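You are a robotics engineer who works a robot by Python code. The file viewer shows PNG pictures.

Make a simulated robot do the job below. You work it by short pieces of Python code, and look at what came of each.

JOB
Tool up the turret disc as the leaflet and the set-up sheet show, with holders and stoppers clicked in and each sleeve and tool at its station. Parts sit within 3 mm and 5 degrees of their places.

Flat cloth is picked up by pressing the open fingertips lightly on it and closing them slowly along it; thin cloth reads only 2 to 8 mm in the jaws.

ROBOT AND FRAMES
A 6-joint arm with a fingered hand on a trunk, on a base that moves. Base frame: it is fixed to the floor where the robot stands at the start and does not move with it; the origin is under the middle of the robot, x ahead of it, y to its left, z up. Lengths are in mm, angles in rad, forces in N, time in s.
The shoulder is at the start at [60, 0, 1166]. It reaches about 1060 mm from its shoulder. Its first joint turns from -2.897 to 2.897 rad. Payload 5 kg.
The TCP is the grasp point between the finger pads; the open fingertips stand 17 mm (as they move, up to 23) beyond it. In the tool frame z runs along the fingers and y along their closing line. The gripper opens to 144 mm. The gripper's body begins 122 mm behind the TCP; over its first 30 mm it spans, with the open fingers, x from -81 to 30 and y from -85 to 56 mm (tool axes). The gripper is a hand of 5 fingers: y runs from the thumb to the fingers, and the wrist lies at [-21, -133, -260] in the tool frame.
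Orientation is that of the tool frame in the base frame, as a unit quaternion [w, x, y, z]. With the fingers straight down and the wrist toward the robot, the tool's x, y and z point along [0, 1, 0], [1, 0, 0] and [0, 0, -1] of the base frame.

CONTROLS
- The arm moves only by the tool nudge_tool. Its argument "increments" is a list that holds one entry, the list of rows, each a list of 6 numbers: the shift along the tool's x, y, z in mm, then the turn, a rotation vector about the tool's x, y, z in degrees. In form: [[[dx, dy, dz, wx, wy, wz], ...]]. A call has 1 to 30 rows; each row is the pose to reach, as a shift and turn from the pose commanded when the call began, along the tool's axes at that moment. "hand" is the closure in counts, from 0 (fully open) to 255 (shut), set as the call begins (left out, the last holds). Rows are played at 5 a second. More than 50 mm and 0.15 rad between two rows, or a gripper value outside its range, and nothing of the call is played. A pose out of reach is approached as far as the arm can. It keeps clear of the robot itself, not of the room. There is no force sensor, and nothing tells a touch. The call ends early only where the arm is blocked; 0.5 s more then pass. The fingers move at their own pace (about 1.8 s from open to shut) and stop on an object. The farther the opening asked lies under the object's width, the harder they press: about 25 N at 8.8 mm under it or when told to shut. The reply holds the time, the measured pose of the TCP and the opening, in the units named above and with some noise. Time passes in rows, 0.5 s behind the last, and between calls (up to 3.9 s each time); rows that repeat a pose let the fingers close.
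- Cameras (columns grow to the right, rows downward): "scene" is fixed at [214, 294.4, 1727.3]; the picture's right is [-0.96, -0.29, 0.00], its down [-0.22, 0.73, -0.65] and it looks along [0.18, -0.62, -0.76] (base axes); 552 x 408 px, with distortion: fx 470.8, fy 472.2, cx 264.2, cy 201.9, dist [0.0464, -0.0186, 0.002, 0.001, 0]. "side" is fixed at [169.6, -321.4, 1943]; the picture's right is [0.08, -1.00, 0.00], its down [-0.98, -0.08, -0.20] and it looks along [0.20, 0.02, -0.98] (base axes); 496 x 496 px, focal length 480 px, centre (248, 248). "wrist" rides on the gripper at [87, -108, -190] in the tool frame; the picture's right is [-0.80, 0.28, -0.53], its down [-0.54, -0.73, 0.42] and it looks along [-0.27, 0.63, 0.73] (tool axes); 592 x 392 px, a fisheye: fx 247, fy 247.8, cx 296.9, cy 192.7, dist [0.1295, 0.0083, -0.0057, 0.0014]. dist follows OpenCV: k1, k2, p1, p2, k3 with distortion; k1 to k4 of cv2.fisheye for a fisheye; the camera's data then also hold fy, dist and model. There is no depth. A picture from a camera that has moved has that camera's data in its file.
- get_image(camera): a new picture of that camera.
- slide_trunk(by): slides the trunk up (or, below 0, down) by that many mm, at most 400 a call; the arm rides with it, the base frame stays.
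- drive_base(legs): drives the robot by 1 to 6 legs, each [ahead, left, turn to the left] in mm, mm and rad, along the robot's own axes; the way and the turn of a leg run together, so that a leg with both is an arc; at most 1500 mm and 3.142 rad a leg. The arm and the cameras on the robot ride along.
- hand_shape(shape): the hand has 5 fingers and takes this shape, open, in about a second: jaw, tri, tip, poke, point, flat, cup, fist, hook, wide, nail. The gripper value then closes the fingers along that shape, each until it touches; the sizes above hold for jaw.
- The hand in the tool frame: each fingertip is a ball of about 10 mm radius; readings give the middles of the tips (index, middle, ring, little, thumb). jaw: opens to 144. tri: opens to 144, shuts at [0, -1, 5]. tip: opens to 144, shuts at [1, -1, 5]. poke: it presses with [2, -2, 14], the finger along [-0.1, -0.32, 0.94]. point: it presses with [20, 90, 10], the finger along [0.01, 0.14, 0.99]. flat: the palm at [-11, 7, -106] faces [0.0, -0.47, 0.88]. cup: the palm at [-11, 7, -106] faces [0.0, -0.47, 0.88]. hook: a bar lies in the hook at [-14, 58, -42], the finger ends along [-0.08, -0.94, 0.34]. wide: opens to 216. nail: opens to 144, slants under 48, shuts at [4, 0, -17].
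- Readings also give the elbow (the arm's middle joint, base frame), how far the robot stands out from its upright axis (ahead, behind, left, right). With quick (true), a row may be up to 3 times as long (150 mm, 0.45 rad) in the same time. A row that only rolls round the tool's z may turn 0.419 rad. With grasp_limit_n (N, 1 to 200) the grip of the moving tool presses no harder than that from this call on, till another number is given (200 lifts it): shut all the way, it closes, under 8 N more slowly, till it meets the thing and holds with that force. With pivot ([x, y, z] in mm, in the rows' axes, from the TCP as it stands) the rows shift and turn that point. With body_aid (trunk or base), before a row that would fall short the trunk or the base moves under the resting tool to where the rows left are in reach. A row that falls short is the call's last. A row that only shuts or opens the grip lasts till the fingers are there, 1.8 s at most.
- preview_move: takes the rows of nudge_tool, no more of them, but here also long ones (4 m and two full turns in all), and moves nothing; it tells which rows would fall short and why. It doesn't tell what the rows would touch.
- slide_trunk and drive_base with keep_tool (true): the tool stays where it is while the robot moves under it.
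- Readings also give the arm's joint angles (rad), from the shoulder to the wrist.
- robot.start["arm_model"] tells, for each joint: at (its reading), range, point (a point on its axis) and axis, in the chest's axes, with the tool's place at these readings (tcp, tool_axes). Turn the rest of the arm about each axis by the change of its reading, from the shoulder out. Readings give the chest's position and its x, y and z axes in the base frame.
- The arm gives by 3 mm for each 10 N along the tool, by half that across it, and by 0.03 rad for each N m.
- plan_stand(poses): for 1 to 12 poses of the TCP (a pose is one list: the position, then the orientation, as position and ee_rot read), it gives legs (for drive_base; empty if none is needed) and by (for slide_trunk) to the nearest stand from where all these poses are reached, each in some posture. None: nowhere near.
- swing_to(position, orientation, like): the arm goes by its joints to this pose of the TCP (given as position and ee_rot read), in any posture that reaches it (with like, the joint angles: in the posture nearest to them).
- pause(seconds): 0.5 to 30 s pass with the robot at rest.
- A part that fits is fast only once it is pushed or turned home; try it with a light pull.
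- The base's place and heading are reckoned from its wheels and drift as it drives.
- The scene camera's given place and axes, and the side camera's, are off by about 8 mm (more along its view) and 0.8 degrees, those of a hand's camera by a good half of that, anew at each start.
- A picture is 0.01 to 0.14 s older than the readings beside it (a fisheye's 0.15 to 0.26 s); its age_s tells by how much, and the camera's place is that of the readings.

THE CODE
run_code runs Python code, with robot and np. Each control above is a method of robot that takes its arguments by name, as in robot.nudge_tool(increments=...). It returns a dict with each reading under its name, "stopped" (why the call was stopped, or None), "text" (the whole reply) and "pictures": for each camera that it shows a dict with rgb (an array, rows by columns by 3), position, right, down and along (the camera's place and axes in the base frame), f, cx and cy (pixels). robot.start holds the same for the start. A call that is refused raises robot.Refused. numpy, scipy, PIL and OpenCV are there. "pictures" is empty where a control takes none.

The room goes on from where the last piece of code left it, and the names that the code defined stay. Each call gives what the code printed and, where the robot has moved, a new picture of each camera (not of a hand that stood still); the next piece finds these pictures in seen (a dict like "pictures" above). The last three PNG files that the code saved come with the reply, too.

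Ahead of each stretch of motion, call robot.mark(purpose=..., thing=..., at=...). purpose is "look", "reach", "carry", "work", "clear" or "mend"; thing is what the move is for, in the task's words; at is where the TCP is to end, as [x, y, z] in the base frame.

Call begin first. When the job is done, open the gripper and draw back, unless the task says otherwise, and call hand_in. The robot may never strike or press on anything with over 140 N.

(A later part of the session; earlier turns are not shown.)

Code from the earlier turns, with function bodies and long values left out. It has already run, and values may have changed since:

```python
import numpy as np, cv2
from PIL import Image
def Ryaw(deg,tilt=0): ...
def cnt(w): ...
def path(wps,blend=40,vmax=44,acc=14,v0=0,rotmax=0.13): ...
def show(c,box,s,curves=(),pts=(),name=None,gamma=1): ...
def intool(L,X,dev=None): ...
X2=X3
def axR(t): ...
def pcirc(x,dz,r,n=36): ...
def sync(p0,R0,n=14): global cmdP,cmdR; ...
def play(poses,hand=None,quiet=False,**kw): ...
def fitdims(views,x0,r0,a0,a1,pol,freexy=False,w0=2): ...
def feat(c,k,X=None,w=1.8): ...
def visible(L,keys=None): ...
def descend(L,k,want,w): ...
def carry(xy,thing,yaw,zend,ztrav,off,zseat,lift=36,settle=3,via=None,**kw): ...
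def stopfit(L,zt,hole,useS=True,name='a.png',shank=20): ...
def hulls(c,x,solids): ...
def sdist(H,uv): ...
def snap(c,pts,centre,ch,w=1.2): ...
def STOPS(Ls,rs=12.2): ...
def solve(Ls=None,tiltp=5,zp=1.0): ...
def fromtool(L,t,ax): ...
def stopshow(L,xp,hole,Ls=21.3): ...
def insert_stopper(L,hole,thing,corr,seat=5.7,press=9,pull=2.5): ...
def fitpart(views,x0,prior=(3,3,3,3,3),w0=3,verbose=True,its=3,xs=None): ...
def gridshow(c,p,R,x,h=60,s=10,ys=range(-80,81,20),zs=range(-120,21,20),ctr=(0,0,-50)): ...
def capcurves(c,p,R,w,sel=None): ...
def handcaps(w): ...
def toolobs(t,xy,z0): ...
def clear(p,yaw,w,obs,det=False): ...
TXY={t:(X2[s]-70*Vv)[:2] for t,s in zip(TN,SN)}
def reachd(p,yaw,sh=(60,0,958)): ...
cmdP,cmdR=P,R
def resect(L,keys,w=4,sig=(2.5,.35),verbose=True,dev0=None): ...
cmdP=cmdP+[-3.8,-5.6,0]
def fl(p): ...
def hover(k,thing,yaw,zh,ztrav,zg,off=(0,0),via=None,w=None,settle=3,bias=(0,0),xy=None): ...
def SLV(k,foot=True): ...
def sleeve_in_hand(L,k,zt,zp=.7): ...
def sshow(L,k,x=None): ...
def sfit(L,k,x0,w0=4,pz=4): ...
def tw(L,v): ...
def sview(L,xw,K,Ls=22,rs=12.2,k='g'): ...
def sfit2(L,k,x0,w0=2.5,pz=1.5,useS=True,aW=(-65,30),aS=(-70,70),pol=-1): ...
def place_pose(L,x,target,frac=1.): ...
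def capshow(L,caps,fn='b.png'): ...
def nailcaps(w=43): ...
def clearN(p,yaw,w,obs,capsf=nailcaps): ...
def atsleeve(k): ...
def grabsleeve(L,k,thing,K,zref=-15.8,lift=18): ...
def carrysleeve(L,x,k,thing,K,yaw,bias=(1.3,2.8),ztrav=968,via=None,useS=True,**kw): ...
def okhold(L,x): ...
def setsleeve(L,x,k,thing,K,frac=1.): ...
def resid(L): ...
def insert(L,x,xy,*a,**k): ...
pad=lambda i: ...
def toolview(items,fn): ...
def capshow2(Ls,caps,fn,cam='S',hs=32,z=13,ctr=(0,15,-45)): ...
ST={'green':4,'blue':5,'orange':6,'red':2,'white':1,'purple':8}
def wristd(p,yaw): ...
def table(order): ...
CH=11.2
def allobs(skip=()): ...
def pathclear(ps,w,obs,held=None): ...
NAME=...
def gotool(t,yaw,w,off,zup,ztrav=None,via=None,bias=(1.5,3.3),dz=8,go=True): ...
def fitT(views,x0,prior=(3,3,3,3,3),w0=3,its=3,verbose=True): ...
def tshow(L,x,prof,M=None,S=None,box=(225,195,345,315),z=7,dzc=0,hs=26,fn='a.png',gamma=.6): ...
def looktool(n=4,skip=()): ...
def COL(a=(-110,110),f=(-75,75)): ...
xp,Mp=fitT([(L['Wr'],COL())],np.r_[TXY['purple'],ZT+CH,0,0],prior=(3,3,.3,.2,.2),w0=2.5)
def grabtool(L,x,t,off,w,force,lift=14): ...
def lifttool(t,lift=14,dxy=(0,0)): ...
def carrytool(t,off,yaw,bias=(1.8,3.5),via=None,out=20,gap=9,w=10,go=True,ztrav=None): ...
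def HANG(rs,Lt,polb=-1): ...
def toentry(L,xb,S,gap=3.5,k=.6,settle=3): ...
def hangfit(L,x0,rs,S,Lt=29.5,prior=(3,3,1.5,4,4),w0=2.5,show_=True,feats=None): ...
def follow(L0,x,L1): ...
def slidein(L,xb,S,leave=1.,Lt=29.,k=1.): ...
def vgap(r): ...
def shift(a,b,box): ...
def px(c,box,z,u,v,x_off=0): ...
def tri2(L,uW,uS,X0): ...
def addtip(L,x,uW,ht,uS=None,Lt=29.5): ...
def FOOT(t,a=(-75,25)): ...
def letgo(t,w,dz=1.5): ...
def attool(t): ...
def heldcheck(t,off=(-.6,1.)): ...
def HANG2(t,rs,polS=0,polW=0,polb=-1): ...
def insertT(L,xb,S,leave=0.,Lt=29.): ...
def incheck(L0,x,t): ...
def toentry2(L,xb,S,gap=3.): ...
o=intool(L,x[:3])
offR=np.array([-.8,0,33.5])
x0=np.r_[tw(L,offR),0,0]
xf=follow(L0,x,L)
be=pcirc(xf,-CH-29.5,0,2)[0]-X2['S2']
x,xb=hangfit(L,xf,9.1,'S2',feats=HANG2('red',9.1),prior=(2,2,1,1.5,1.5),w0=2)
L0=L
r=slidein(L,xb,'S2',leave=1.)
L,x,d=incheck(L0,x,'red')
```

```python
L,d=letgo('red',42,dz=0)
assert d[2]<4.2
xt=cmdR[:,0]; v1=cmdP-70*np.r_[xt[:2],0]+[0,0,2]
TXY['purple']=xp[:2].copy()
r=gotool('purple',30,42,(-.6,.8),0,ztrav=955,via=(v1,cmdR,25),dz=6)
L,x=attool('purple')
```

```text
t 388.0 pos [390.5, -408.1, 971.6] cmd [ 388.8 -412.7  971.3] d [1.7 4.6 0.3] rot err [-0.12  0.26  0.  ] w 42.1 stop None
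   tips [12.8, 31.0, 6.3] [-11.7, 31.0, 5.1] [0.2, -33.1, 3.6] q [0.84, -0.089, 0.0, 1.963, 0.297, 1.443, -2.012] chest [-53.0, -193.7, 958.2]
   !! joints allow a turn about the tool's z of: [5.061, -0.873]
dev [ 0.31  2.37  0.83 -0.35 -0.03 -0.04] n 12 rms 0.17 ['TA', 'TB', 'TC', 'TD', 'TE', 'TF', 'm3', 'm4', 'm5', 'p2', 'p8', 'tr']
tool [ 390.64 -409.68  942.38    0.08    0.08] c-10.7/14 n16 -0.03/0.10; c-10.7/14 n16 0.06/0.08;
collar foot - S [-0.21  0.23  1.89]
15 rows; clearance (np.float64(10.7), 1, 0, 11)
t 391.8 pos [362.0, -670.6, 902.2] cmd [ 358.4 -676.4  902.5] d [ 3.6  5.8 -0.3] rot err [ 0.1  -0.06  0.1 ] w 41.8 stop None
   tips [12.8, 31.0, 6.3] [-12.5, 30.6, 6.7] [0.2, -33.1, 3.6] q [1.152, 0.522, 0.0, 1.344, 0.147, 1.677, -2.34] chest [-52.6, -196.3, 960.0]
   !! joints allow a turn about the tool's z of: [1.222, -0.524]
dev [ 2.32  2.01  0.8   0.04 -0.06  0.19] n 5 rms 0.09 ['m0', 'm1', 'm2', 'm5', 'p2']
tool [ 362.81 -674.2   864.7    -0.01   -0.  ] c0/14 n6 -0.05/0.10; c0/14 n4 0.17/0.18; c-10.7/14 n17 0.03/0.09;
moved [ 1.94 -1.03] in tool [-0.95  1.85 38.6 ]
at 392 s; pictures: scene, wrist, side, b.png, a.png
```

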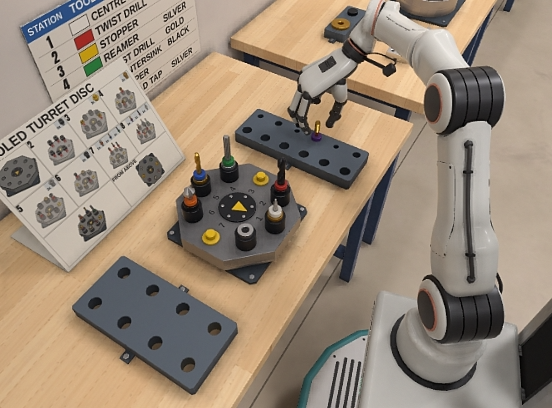

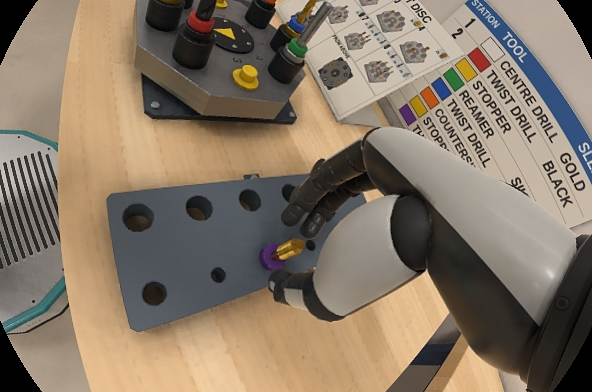

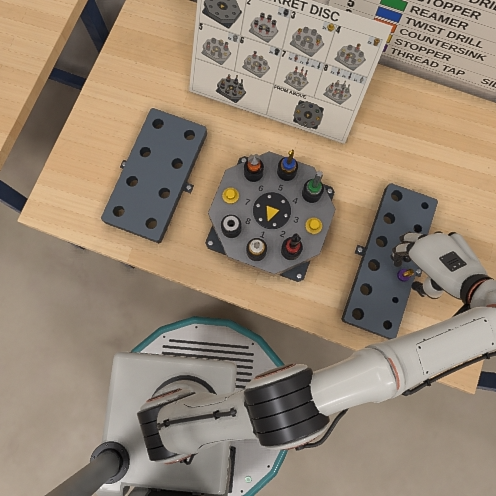

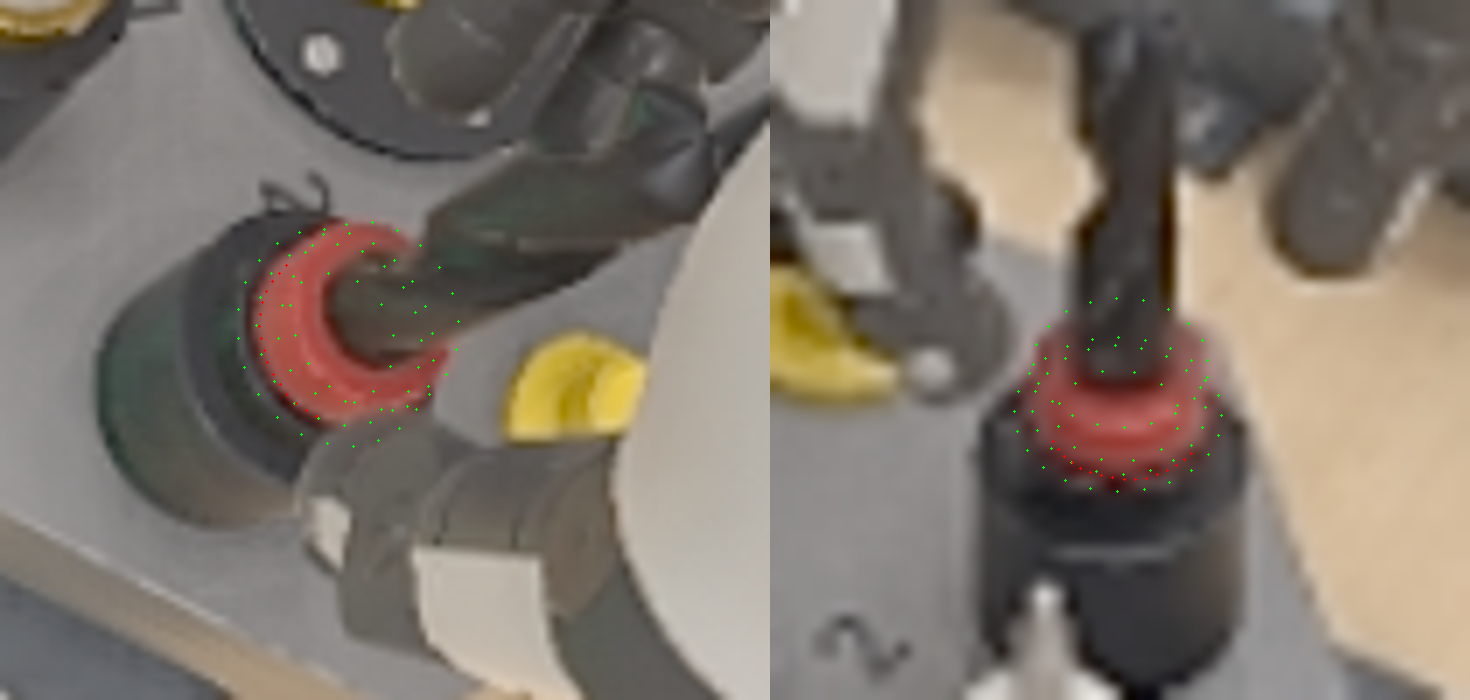

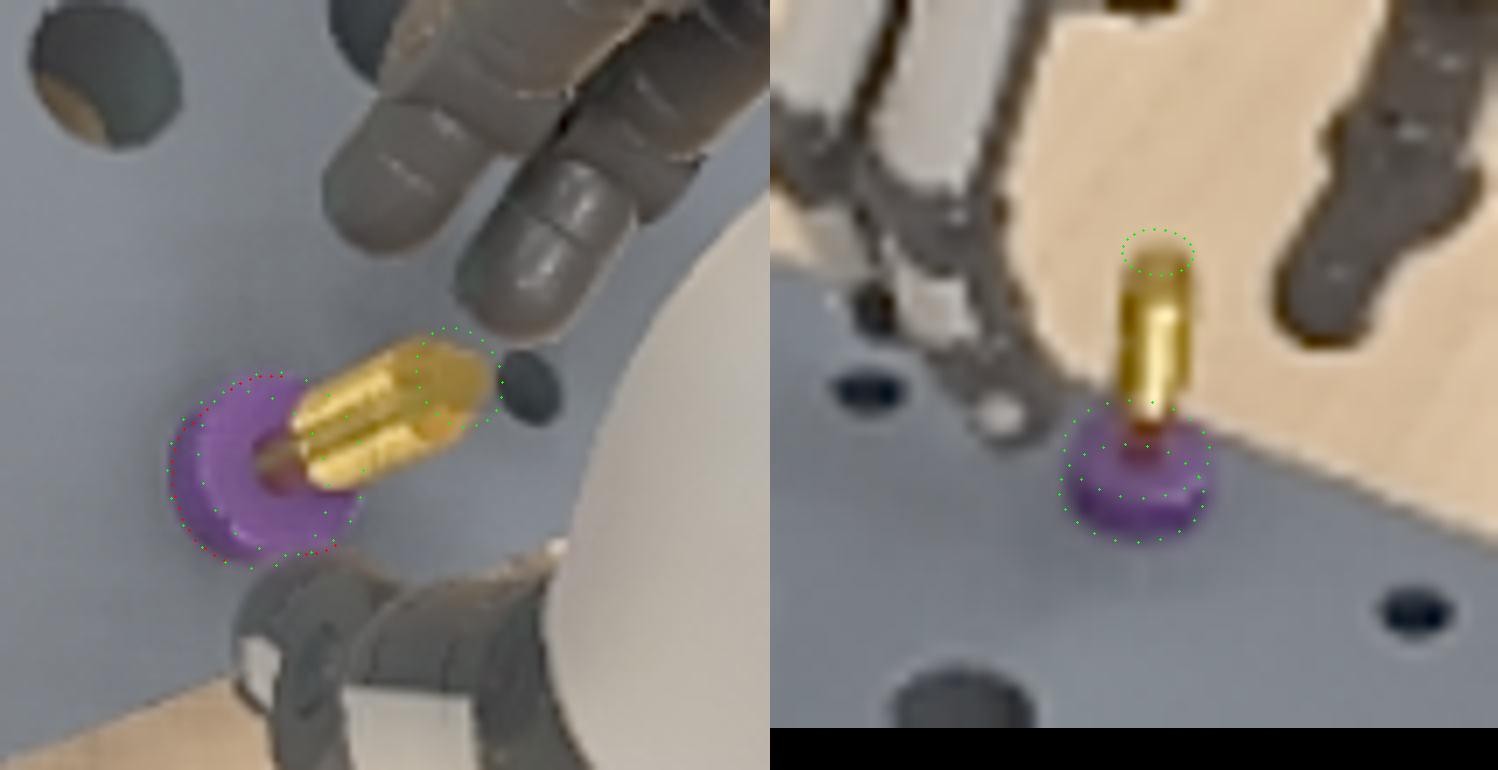

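```python
TXY['purple']=x[:2].copy()
r=grabtool(L,x,'purple',(-.6,.9),26,7); vgap(r)
assert 0<r['gripper_width']<14
r=lifttool('purple'); vgap(r)
L,x=heldcheck('purple',(-.6,.5))
o=intool(L,x[:3]); f=r['fingertips']; assert 29<o[2]<35 and (f[0][1]+f[1][1])/2-f[4][1]>23
offP=np.array([-.5,0,30.])
r=carrytool('purple',offP,32,out=18,w=6,bias=(2.5,4.3),via=((480,-390),31)); vgap(r)
L=looktool(5)
x0=np.r_[tw(L,offP),0,0]
x,xb=hangfit(L,x0,7.5,'S8',feats=HANG2('purple',7.5))
tshow(L,x,[(43,6.6)],box=(215,205,335,305),z=8,dzc=0,hs=28,fn='b.png')
```

```text
move [ 1.    0.17 -6.8 ]
t 392.8 pos [361.9, -670.6, 895.9] cmd [ 359.4 -676.2  895.7] d [2.5 5.6 0.2] rot err [ 0.1  -0.06  0.1 ] w 27.4 stop None
   tips [11.8, 21.9, 6.2] [-12.0, 22.8, 5.6] [0.2, -25.5, 4.9] q [1.152, 0.525, 0.0, 1.354, 0.154, 1.663, -2.342] chest [-52.6, -196.4, 960.0]
   !! joints allow a turn about the tool's z of: [1.222, -0.524]
t 394.9 pos [361.8, -670.4, 895.9] cmd [ 359.4 -676.2  895.7] d [2.4 5.8 0.2] rot err [ 0.1  -0.06  0.1 ] w 3.7 stop None
   tips [12.3, 9.6, 5.2] [-11.8, 8.9, 5.0] [-0.4, -14.9, 2.9] q [1.152, 0.525, 0.0, 1.354, 0.154, 1.662, -2.342] chest [-52.6, -196.4, 960.0]
   !! joints allow a turn about the tool's z of: [1.222, -0.524]
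spread 24.1 R 15.1 thumb to line 24.1
t 396.2 pos [363.7, -669.3, 910.9] cmd [ 359.4 -676.2  909.7] d [4.3 6.9 1.2] rot err [ 0.1  -0.06  0.1 ] w 2.8 stop None
   tips [12.3, 9.6, 5.2] [-12.7, 7.8, 5.9] [-0.8, -14.4, 3.9] q [1.15, 0.513, 0.0, 1.337, 0.138, 1.691, -2.335] chest [-52.6, -196.4, 960.0]
   !! joints allow a turn about the tool's z of: [1.222, -0.524]
spread 25.1 R 15.0 thumb to line 23.0
dev [1.92 3.38 2.28 0.1  0.06 0.16] n 5 rms 0.08 ['m0', 'm1', 'm2', 'm5', 'p2']
tool [ 362.02 -673.53  880.12   -0.6    -0.08] c0/14 n6 0.01/0.26; c-10.7/14 n15 0.01/0.08;
in tool [-1.06  0.27 31.86] lifted 15.4
20 rows; clearance ((np.float64(22.9), 10, 3, 5), (np.float64(8.3), 19, 15))
t 400.9 pos [430.9, -268.6, 1009.2] cmd [ 426.8 -275.1 1008.5] d [4.1 6.5 0.7] rot err [0.17 0.3  0.1 ] w 2.9 stop None
   tips [12.3, 9.6, 5.2] [-12.5, 8.0, 5.9] [-0.8, -14.4, 3.9] q [0.471, -0.248, 0.0, 2.014, 0.258, 1.295, -1.604] chest [-51.3, -194.7, 958.3]
   !! joints allow a turn about the tool's z of: [3.491, -1.222]
spread 24.9 R 15.0 thumb to line 23.1
dev [ 1.57  4.86 -0.81  0.18 -0.14 -0.01] n 8 rms 0.11 ['TA', 'TB', 'TC', 'TD', 'TE', 'TF', 'p8', 'tr']
tool [ 428.   -270.76  979.68   -0.03    2.19] c-10.7/14 n15 -0.10/0.14; s-39.2/-1 n4 -0.91/0.18; s-39.2/1 n3 -1.41/0.01; c-40.7/7.5 n11 0.07/0.16; c-10.7/14 n22 0.12/0.19; s-39.2/-1 n7 0.08/0.04; s-39.2/1 n7 0.32/0.05; c-40.7/7.5 n10 0.26/0.11;
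bottom-S [-3.17  0.46  9.88] collar in tool [-0.25 -0.72 28.01]
at 401 s; pictures: scene, wrist, side, a.png, b.png
```

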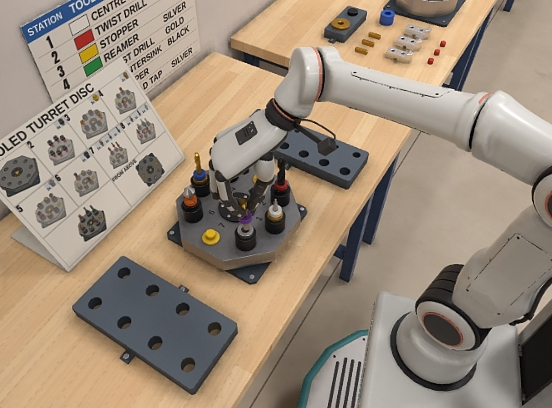

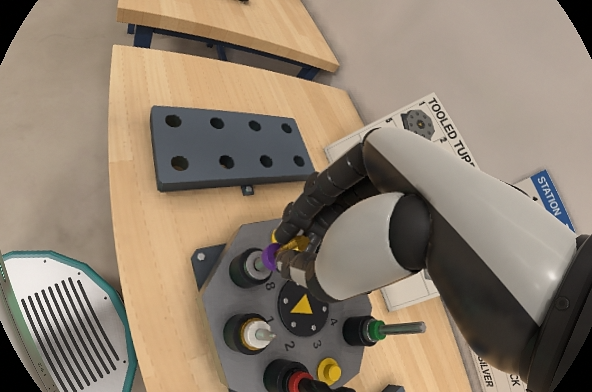

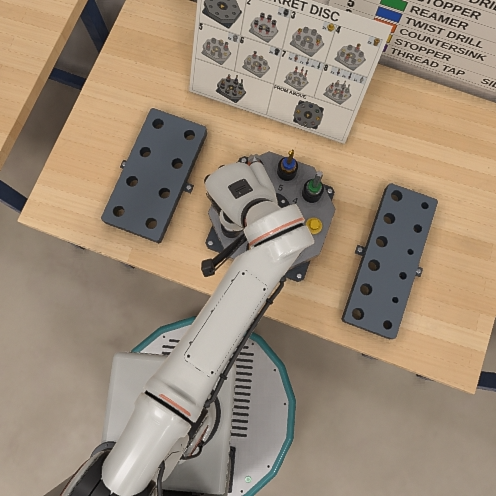

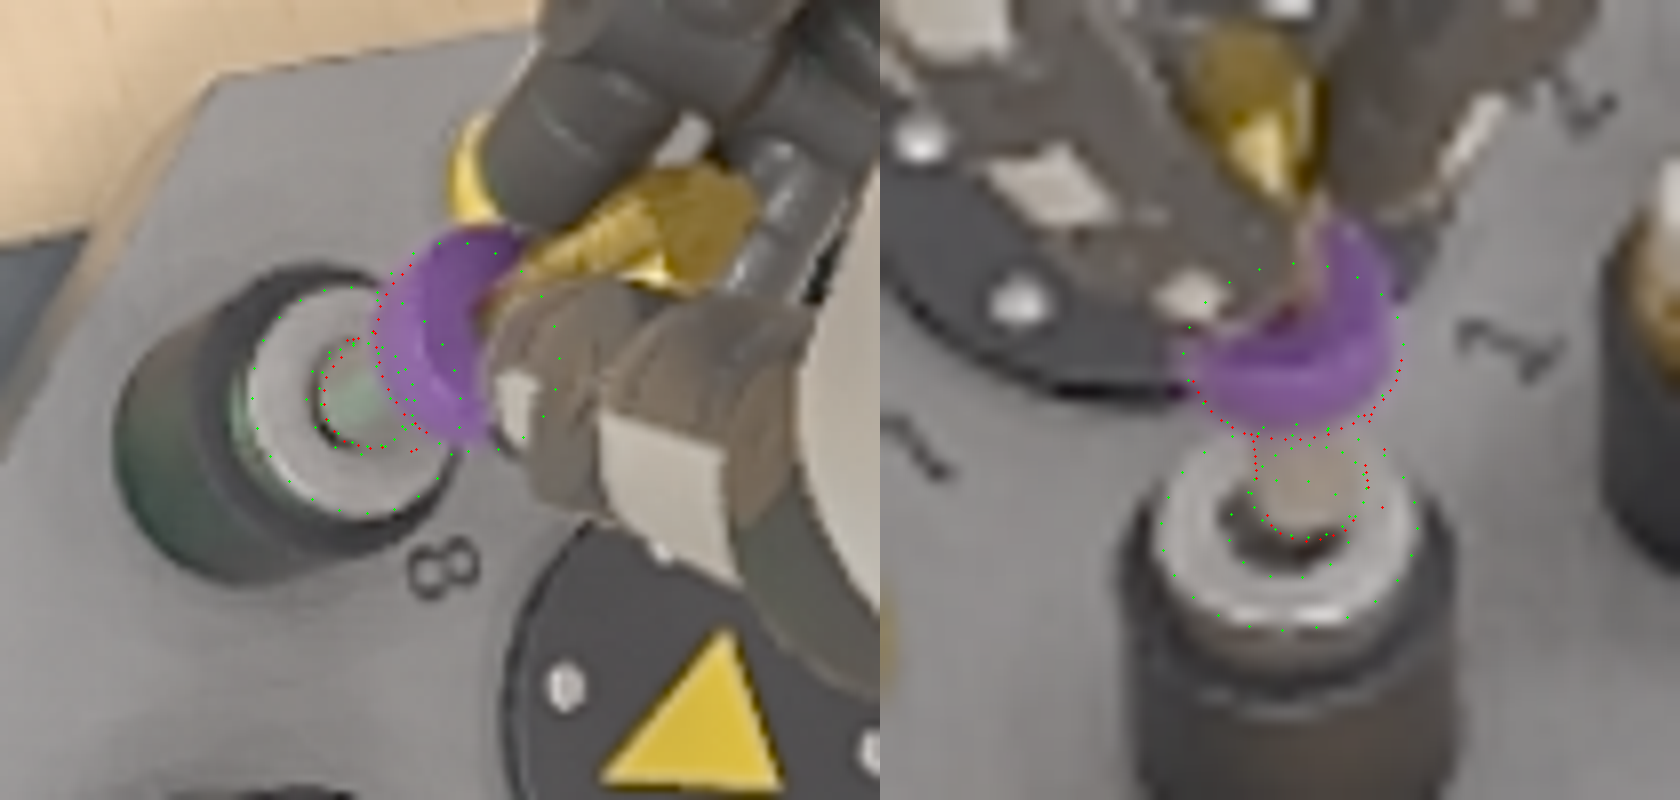

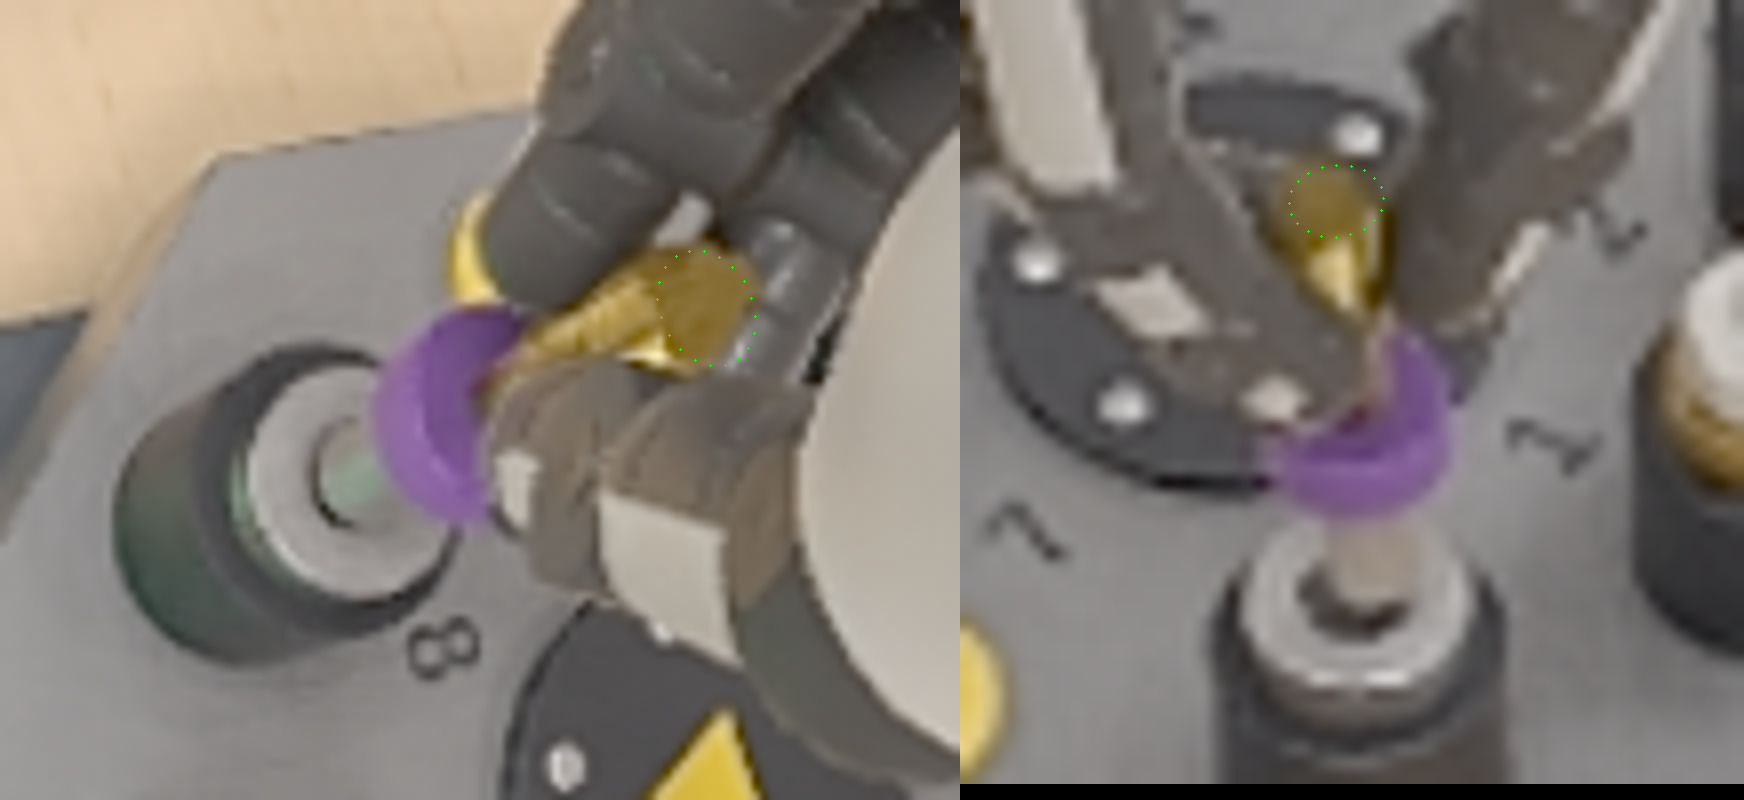

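```python
xb[3:]=(-.4,2.5); x=np.r_[xb[:3]+axR(xb[3:])[:,2]*(CH+29.5),xb[3:]]
L0=L; r=toentry2(L,xb,'S8')
L=looktool(4); xf=follow(L0,x,L); be=pcirc(xf,-CH-29.5,0,2)[0]-X2['S8']; print('expected bottom-S',be.round(2))
fw,fs=HANG2('purple',7.5); fw=[f for f in fw if f[0]=='c']; fs=[f for f in fs if f[0]=='c']
x,xb=hangfit(L,xf,7.5,'S8',feats=(fw,fs),prior=(1.5,1.5,1,1,1),w0=2)
Image.open('a.png').save('b.png')
assert np.linalg.norm((xb[:3]-X2['S8']-be)[:2])<1.3 and np.linalg.norm((xb[:3]-X2['S8'])[:2])<2.5
L0=L; r=slidein(L,xb,'S8',leave=1.)
L,x,d=incheck(L0,x,'purple')
```

```text
hyst [-0.02  1.02] shift [ 0.14  0.08 -6.68] turn [ 0.4 -2.5  0. ]
t 402.4 pos [429.7, -268.8, 1003.3] cmd [ 427.  -275.  1001.8] d [2.7 6.2 1.5] rot err [0.17 0.22 0.11] w 2.9 stop None
   tips [12.3, 9.6, 5.2] [-12.5, 8.0, 5.9] [-0.8, -14.4, 3.9] q [0.49, -0.271, 0.0, 2.059, 0.323, 1.253, -1.651] chest [-51.4, -194.7, 958.3]
   !! joints allow a turn about the tool's z of: [4.712, -1.222]
dev [ 1.06  2.99 -0.19  0.05 -0.22  0.05] n 8 rms 0.14 ['TA', 'TB', 'TC', 'TD', 'TE', 'TF', 'p8', 'tr']
expected bottom-S [-0.43 -1.    3.8 ]
tool [ 429.37 -272.29  972.9    -0.02   -0.24] c-10.7/14 n15 -0.14/0.14; c-40.7/7.5 n11 -0.02/0.19; c-10.7/14 n22 0.11/0.27; c-40.7/7.5 n10 0.06/0.11;
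bottom-S [-0.07 -1.06  3.08] collar in tool [-0.37 -0.29 28.75]
slide [0.07 1.06] -30.9
t 404.3 pos [429.5, -268.1, 972.6] cmd [ 427.1 -274.   970.9] d [2.4 5.9 1.7] rot err [0.17 0.22 0.11] w 3.1 stop None
   tips [11.7, 8.9, 5.1] [-12.5, 8.0, 5.9] [-0.8, -14.4, 3.9] q [0.49, -0.258, 0.0, 2.124, 0.375, 1.182, -1.682] chest [-51.4, -194.7, 958.4]
   !! joints allow a turn about the tool's z of: [0.698, -1.222]
dev [ 0.57  2.83  0.73 -0.06 -0.24  0.07] n 8 rms 0.15 ['TA', 'TB', 'TC', 'TD', 'TE', 'TF', 'p8', 'tr']
tool [ 429.   -271.15  943.01   -0.15   -0.22] c-10.7/14 n14 -0.05/0.14; c-10.7/14 n16 0.14/0.23;
collar foot - S [-0.57  0.07  2.68] slip [0.04 0.3  0.08]
at 404 s; pictures: scene, wrist, side, b.png, a.png
```

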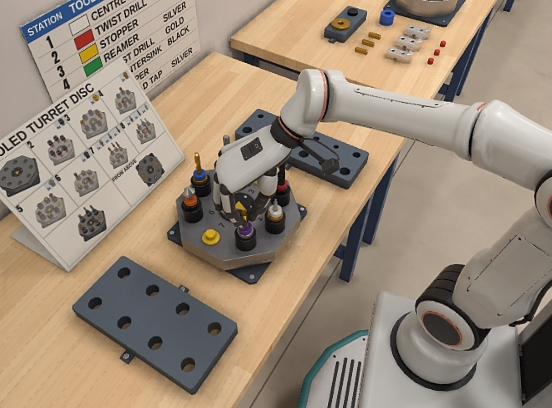

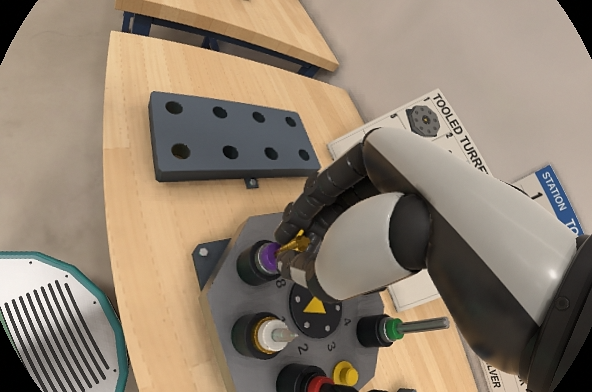

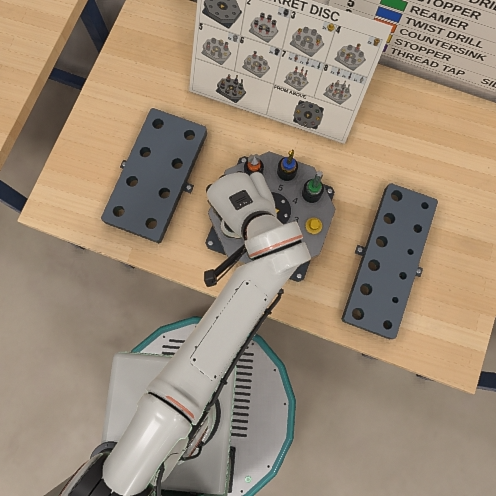

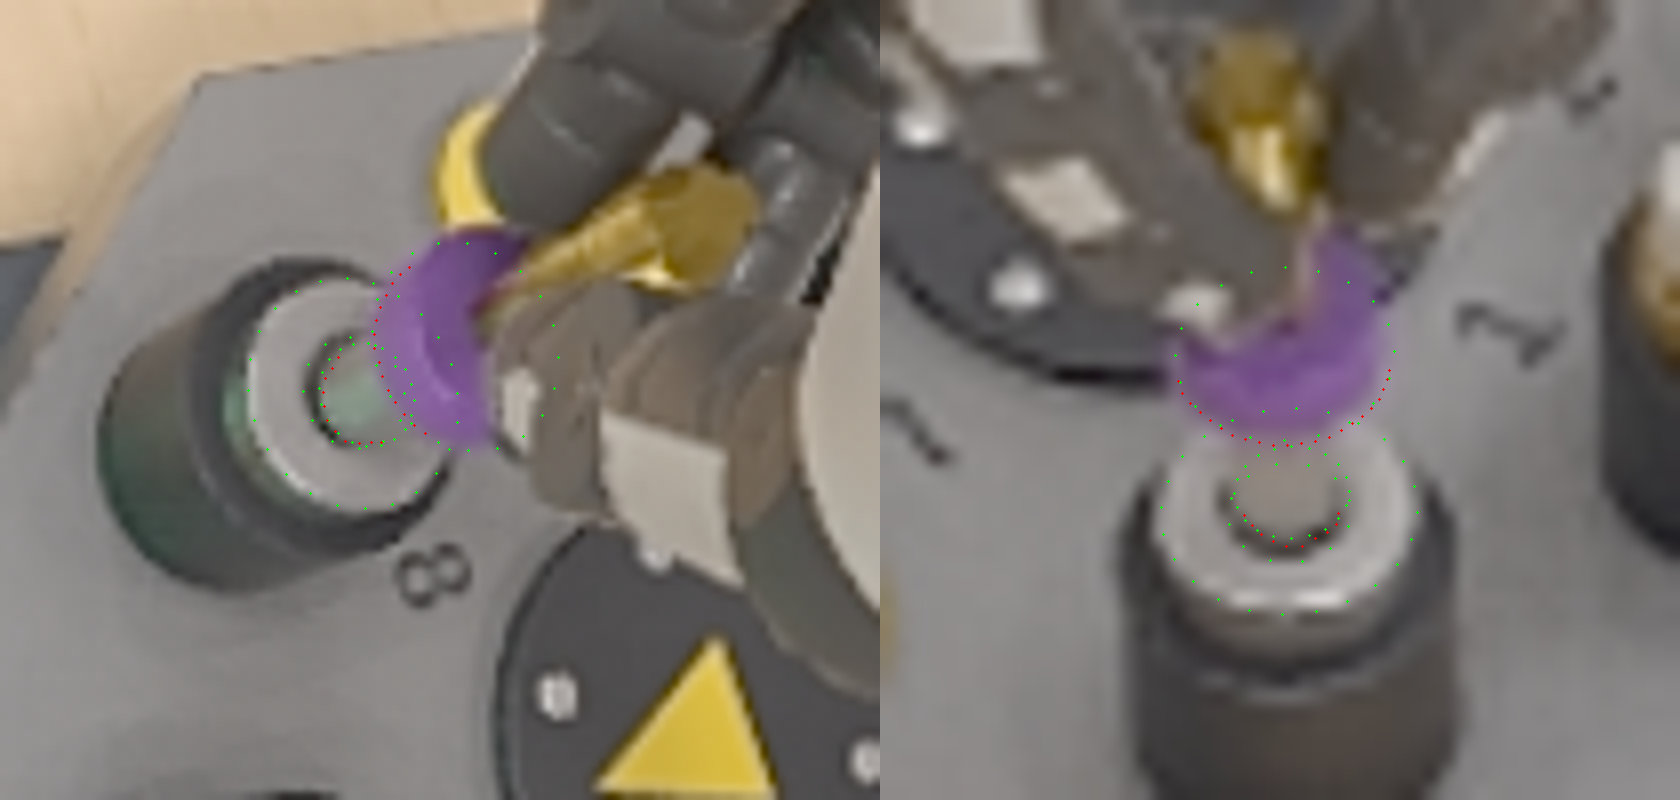

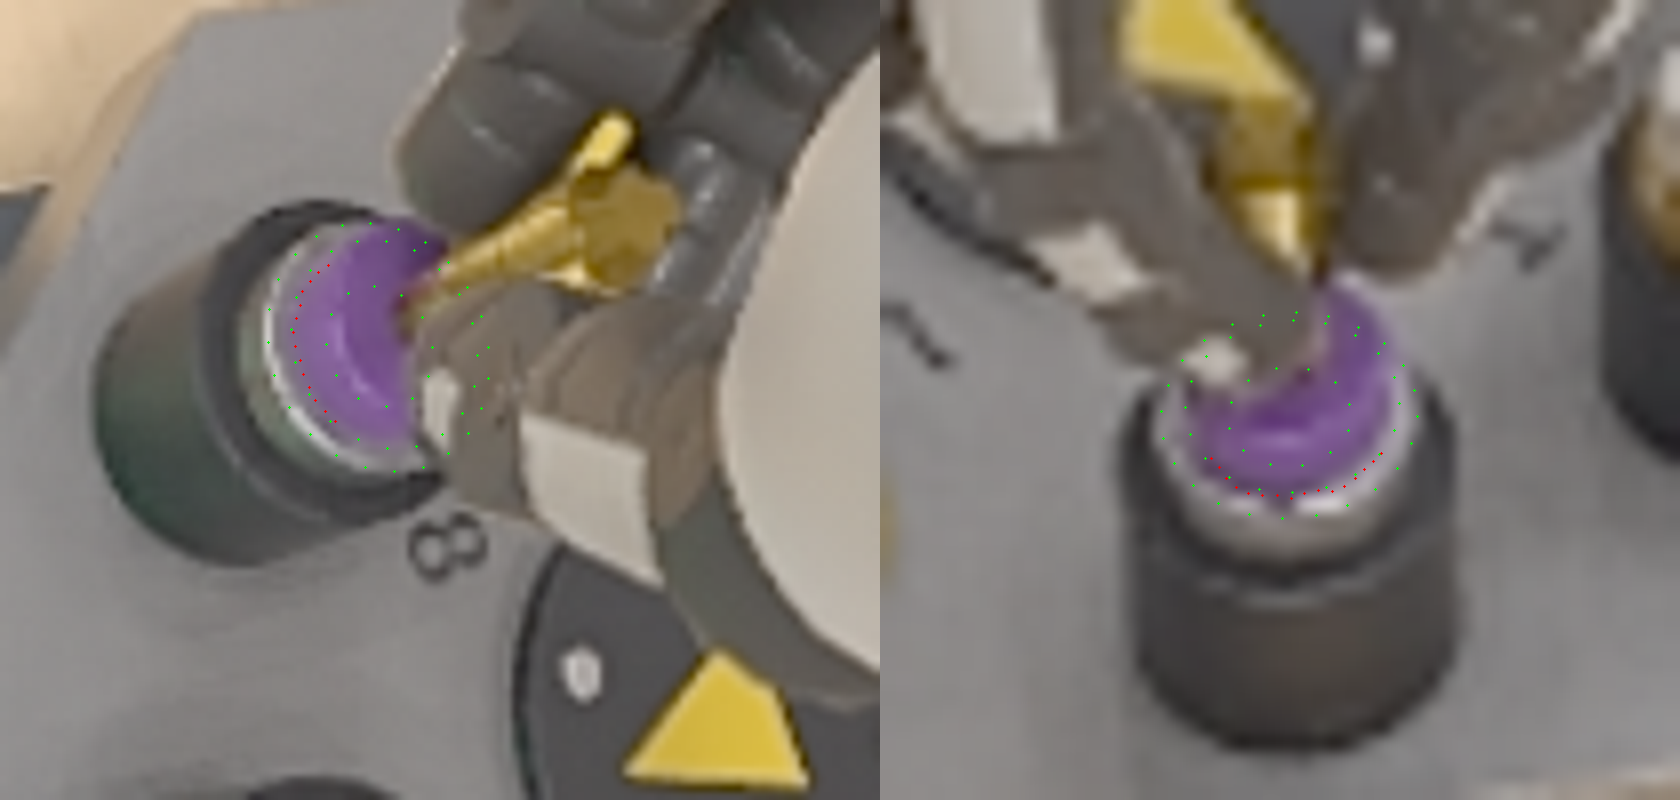

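```python
L,d=letgo('purple',42,dz=0)
assert d[2]<4.2
E=np.array([385,-575,1065.])
ps=path([(np.r_[cmdP[:2],1030],cmdR,30),(np.array([465,-370,1068.]),Ryaw(28)),(E,Ryaw(22))],blend=[16,60]); ps=ps+ps[-1:]*3
c=pathclear([(p+np.r_[1.5,3.3,0],R_) for p,R_ in ps],42,allobs()); print(c[0]); assert c[0][0]>6
robot.mark(purpose='clear',thing=NAME['purple'],at=fl(E))
r=play(ps,hand=cnt(42))
L=looktool(6)
Image.fromarray(show(L['S'],(165,120,320,290),6,[],gamma=.8)).save('a.png')
Image.fromarray(show(L['D'],(195,90,385,290),5,[],gamma=.8)).save('c.png')
```

```text
t 406.3 pos [428.9, -268.5, 972.2] cmd [ 427.1 -274.   970.9] d [1.8 5.5 1.3] rot err [0.17 0.22 0.11] w 44.1 stop None
   tips [13.0, 30.3, 5.4] [-12.5, 31.6, 5.1] [-0.1, -33.1, 4.3] q [0.49, -0.258, 0.0, 2.126, 0.377, 1.178, -1.684] chest [-51.4, -194.7, 958.3]
   !! joints allow a turn about the tool's z of: [0.698, -1.222]
dev [ 0.57  2.79 -0.89  0.05 -0.25  0.06] n 8 rms 0.16 ['TA', 'TB', 'TC', 'TD', 'TE', 'TF', 'p8', 'tr']
tool [ 429.17 -271.39  942.02   -0.02    0.13] c-10.7/14 n16 -0.12/0.17; c-10.7/14 n16 0.29/0.09;
collar foot - S [-0.47 -0.15  1.7 ]
(np.float64(13.3), 0, 0, 11)
t 410.1 pos [387.8, -569.7, 1063.9] cmd [ 385. -575. 1065.] d [ 2.8  5.3 -1.1] rot err [0.29 0.22 0.17] w 44.2 stop None
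   tips [13.0, 30.3, 5.4] [-12.5, 31.6, 5.1] [-0.1, -33.1, 4.3] q [1.033, 0.197, 0.0, 1.401, 0.096, 1.761, -2.009] chest [-51.9, -194.0, 958.6]
   !! joints allow a turn about the tool's z of: [3.142, -0.698]
dev [ 1.32  2.69  0.17 -0.03  0.03  0.14] n 13 rms 0.16 ['TA', 'TB', 'TC', 'TD', 'TE', 'TF', 'm0', 'm1', 'm2', 'm4', 'm5', 'p2', 'tr']
at 410 s; pictures: scene, wrist, side, b.png, a.png, c.png
```

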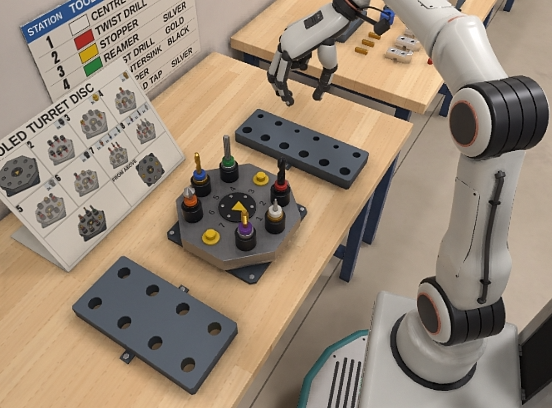

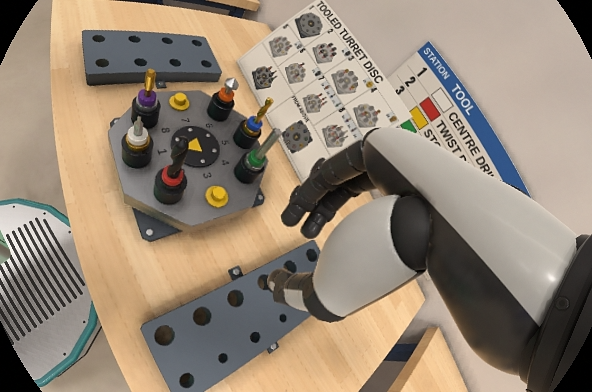

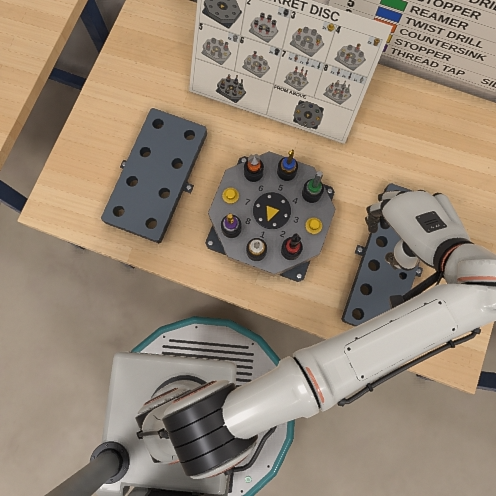

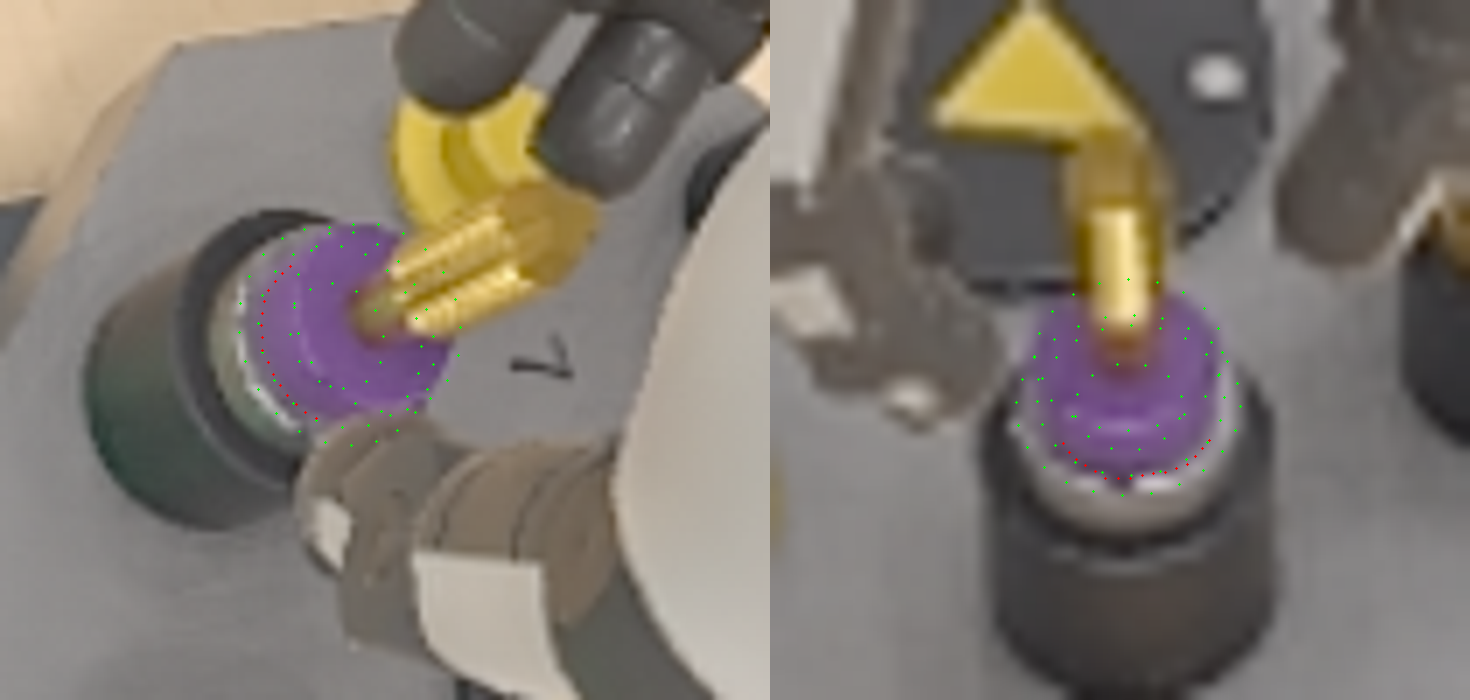

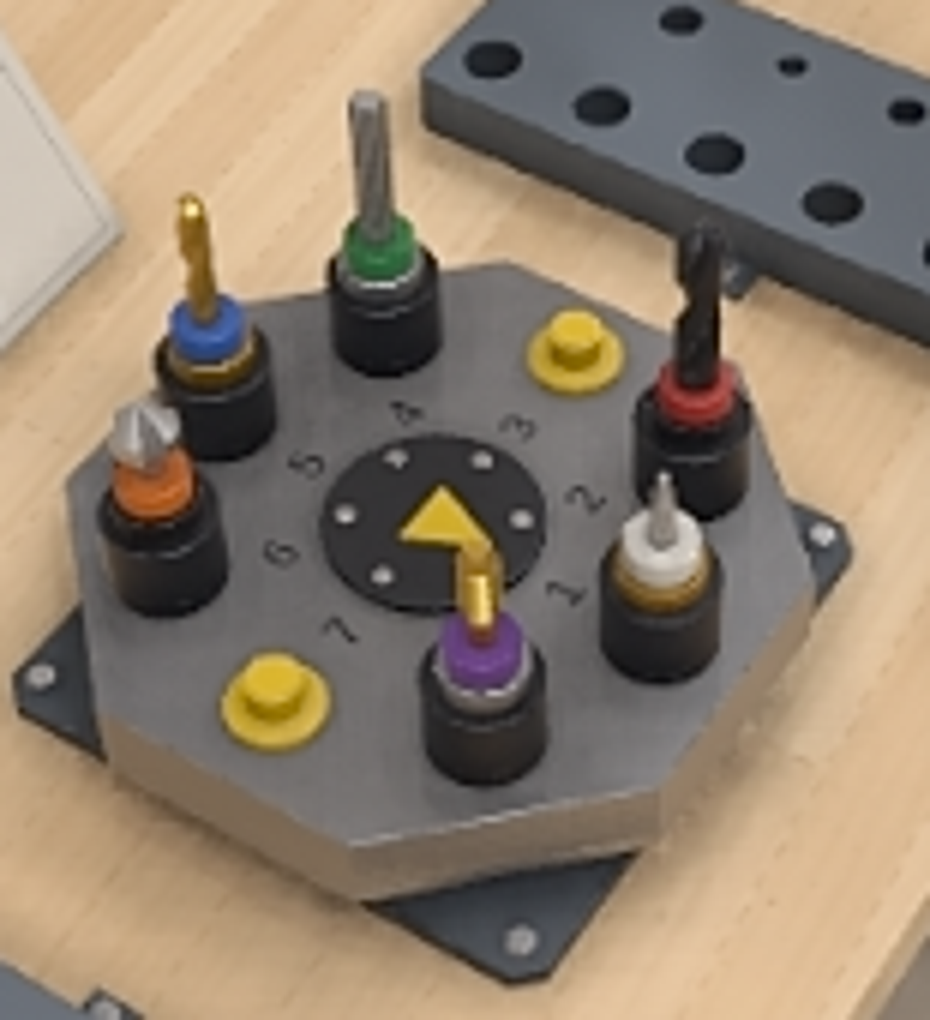

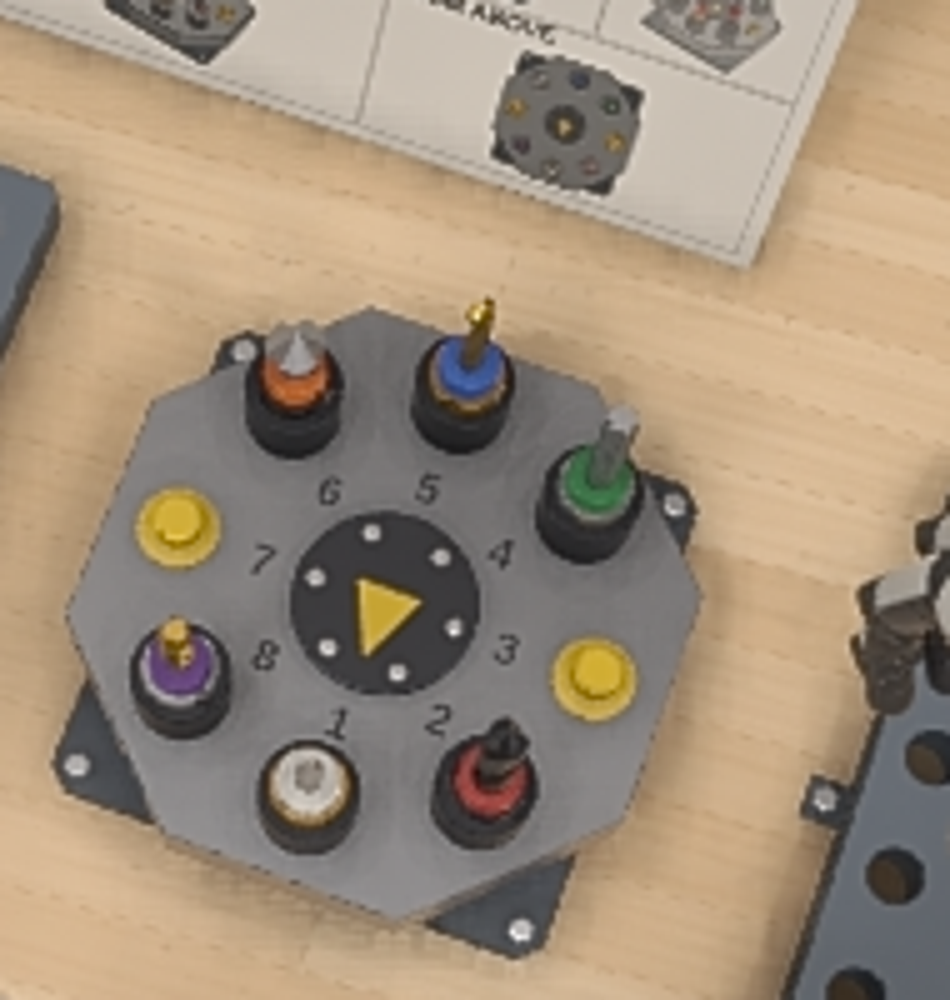

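```python
for t in ST:
    j=ST[t]; x0=np.r_[X2['K%d'%j][:2],942.2,0,0]
    x,M=fitT([(L['Wr'],FOOT(t,(-70,70))),(L['S'],FOOT(t,(-70,70)))],x0,prior=(2,2,3,.5,.5),w0=2,verbose=False)
    print(j,t,'collar off axis',(x[:2]-x0[:2]).round(1),'z %.1f'%x[2],'sleeve z %.1f'%X2['S%d'%j][2],'sleeve off',(X2['S%d'%j]-X2['K%d'%j])[:2].round(1))
Image.fromarray(show(L['Wr'],(105,60,295,235),6,[],gamma=.65)).save('a.png')
Image.fromarray(show(L['S'],(0,0,220,150),7,[],gamma=1)).save('b.png')
```

```text
4 green collar off axis [0.4 0.2] z 942.6 sleeve z 928.8 sleeve off [0.3 0.2]
5 blue collar off axis [ 0.5 -0.7] z 942.2 sleeve z 928.3 sleeve off [ 0.1 -0.4]
6 orange collar off axis [ 0.  -0.4] z 942.8 sleeve z 928.6 sleeve off [-0.1 -0.3]
2 red collar off axis [-0.6  0.2] z 943.2 sleeve z 929.3 sleeve off [-0.3 -0.3]
1 white collar off axis [0.1 0.7] z 943.0 sleeve z 928.7 sleeve off [0.4 0.1]
8 purple collar off axis [-0.2 -0.9] z 943.1 sleeve z 929.1 sleeve off [-0.1 -0.3]
at 410 s; pictures: a.png, b.png
```

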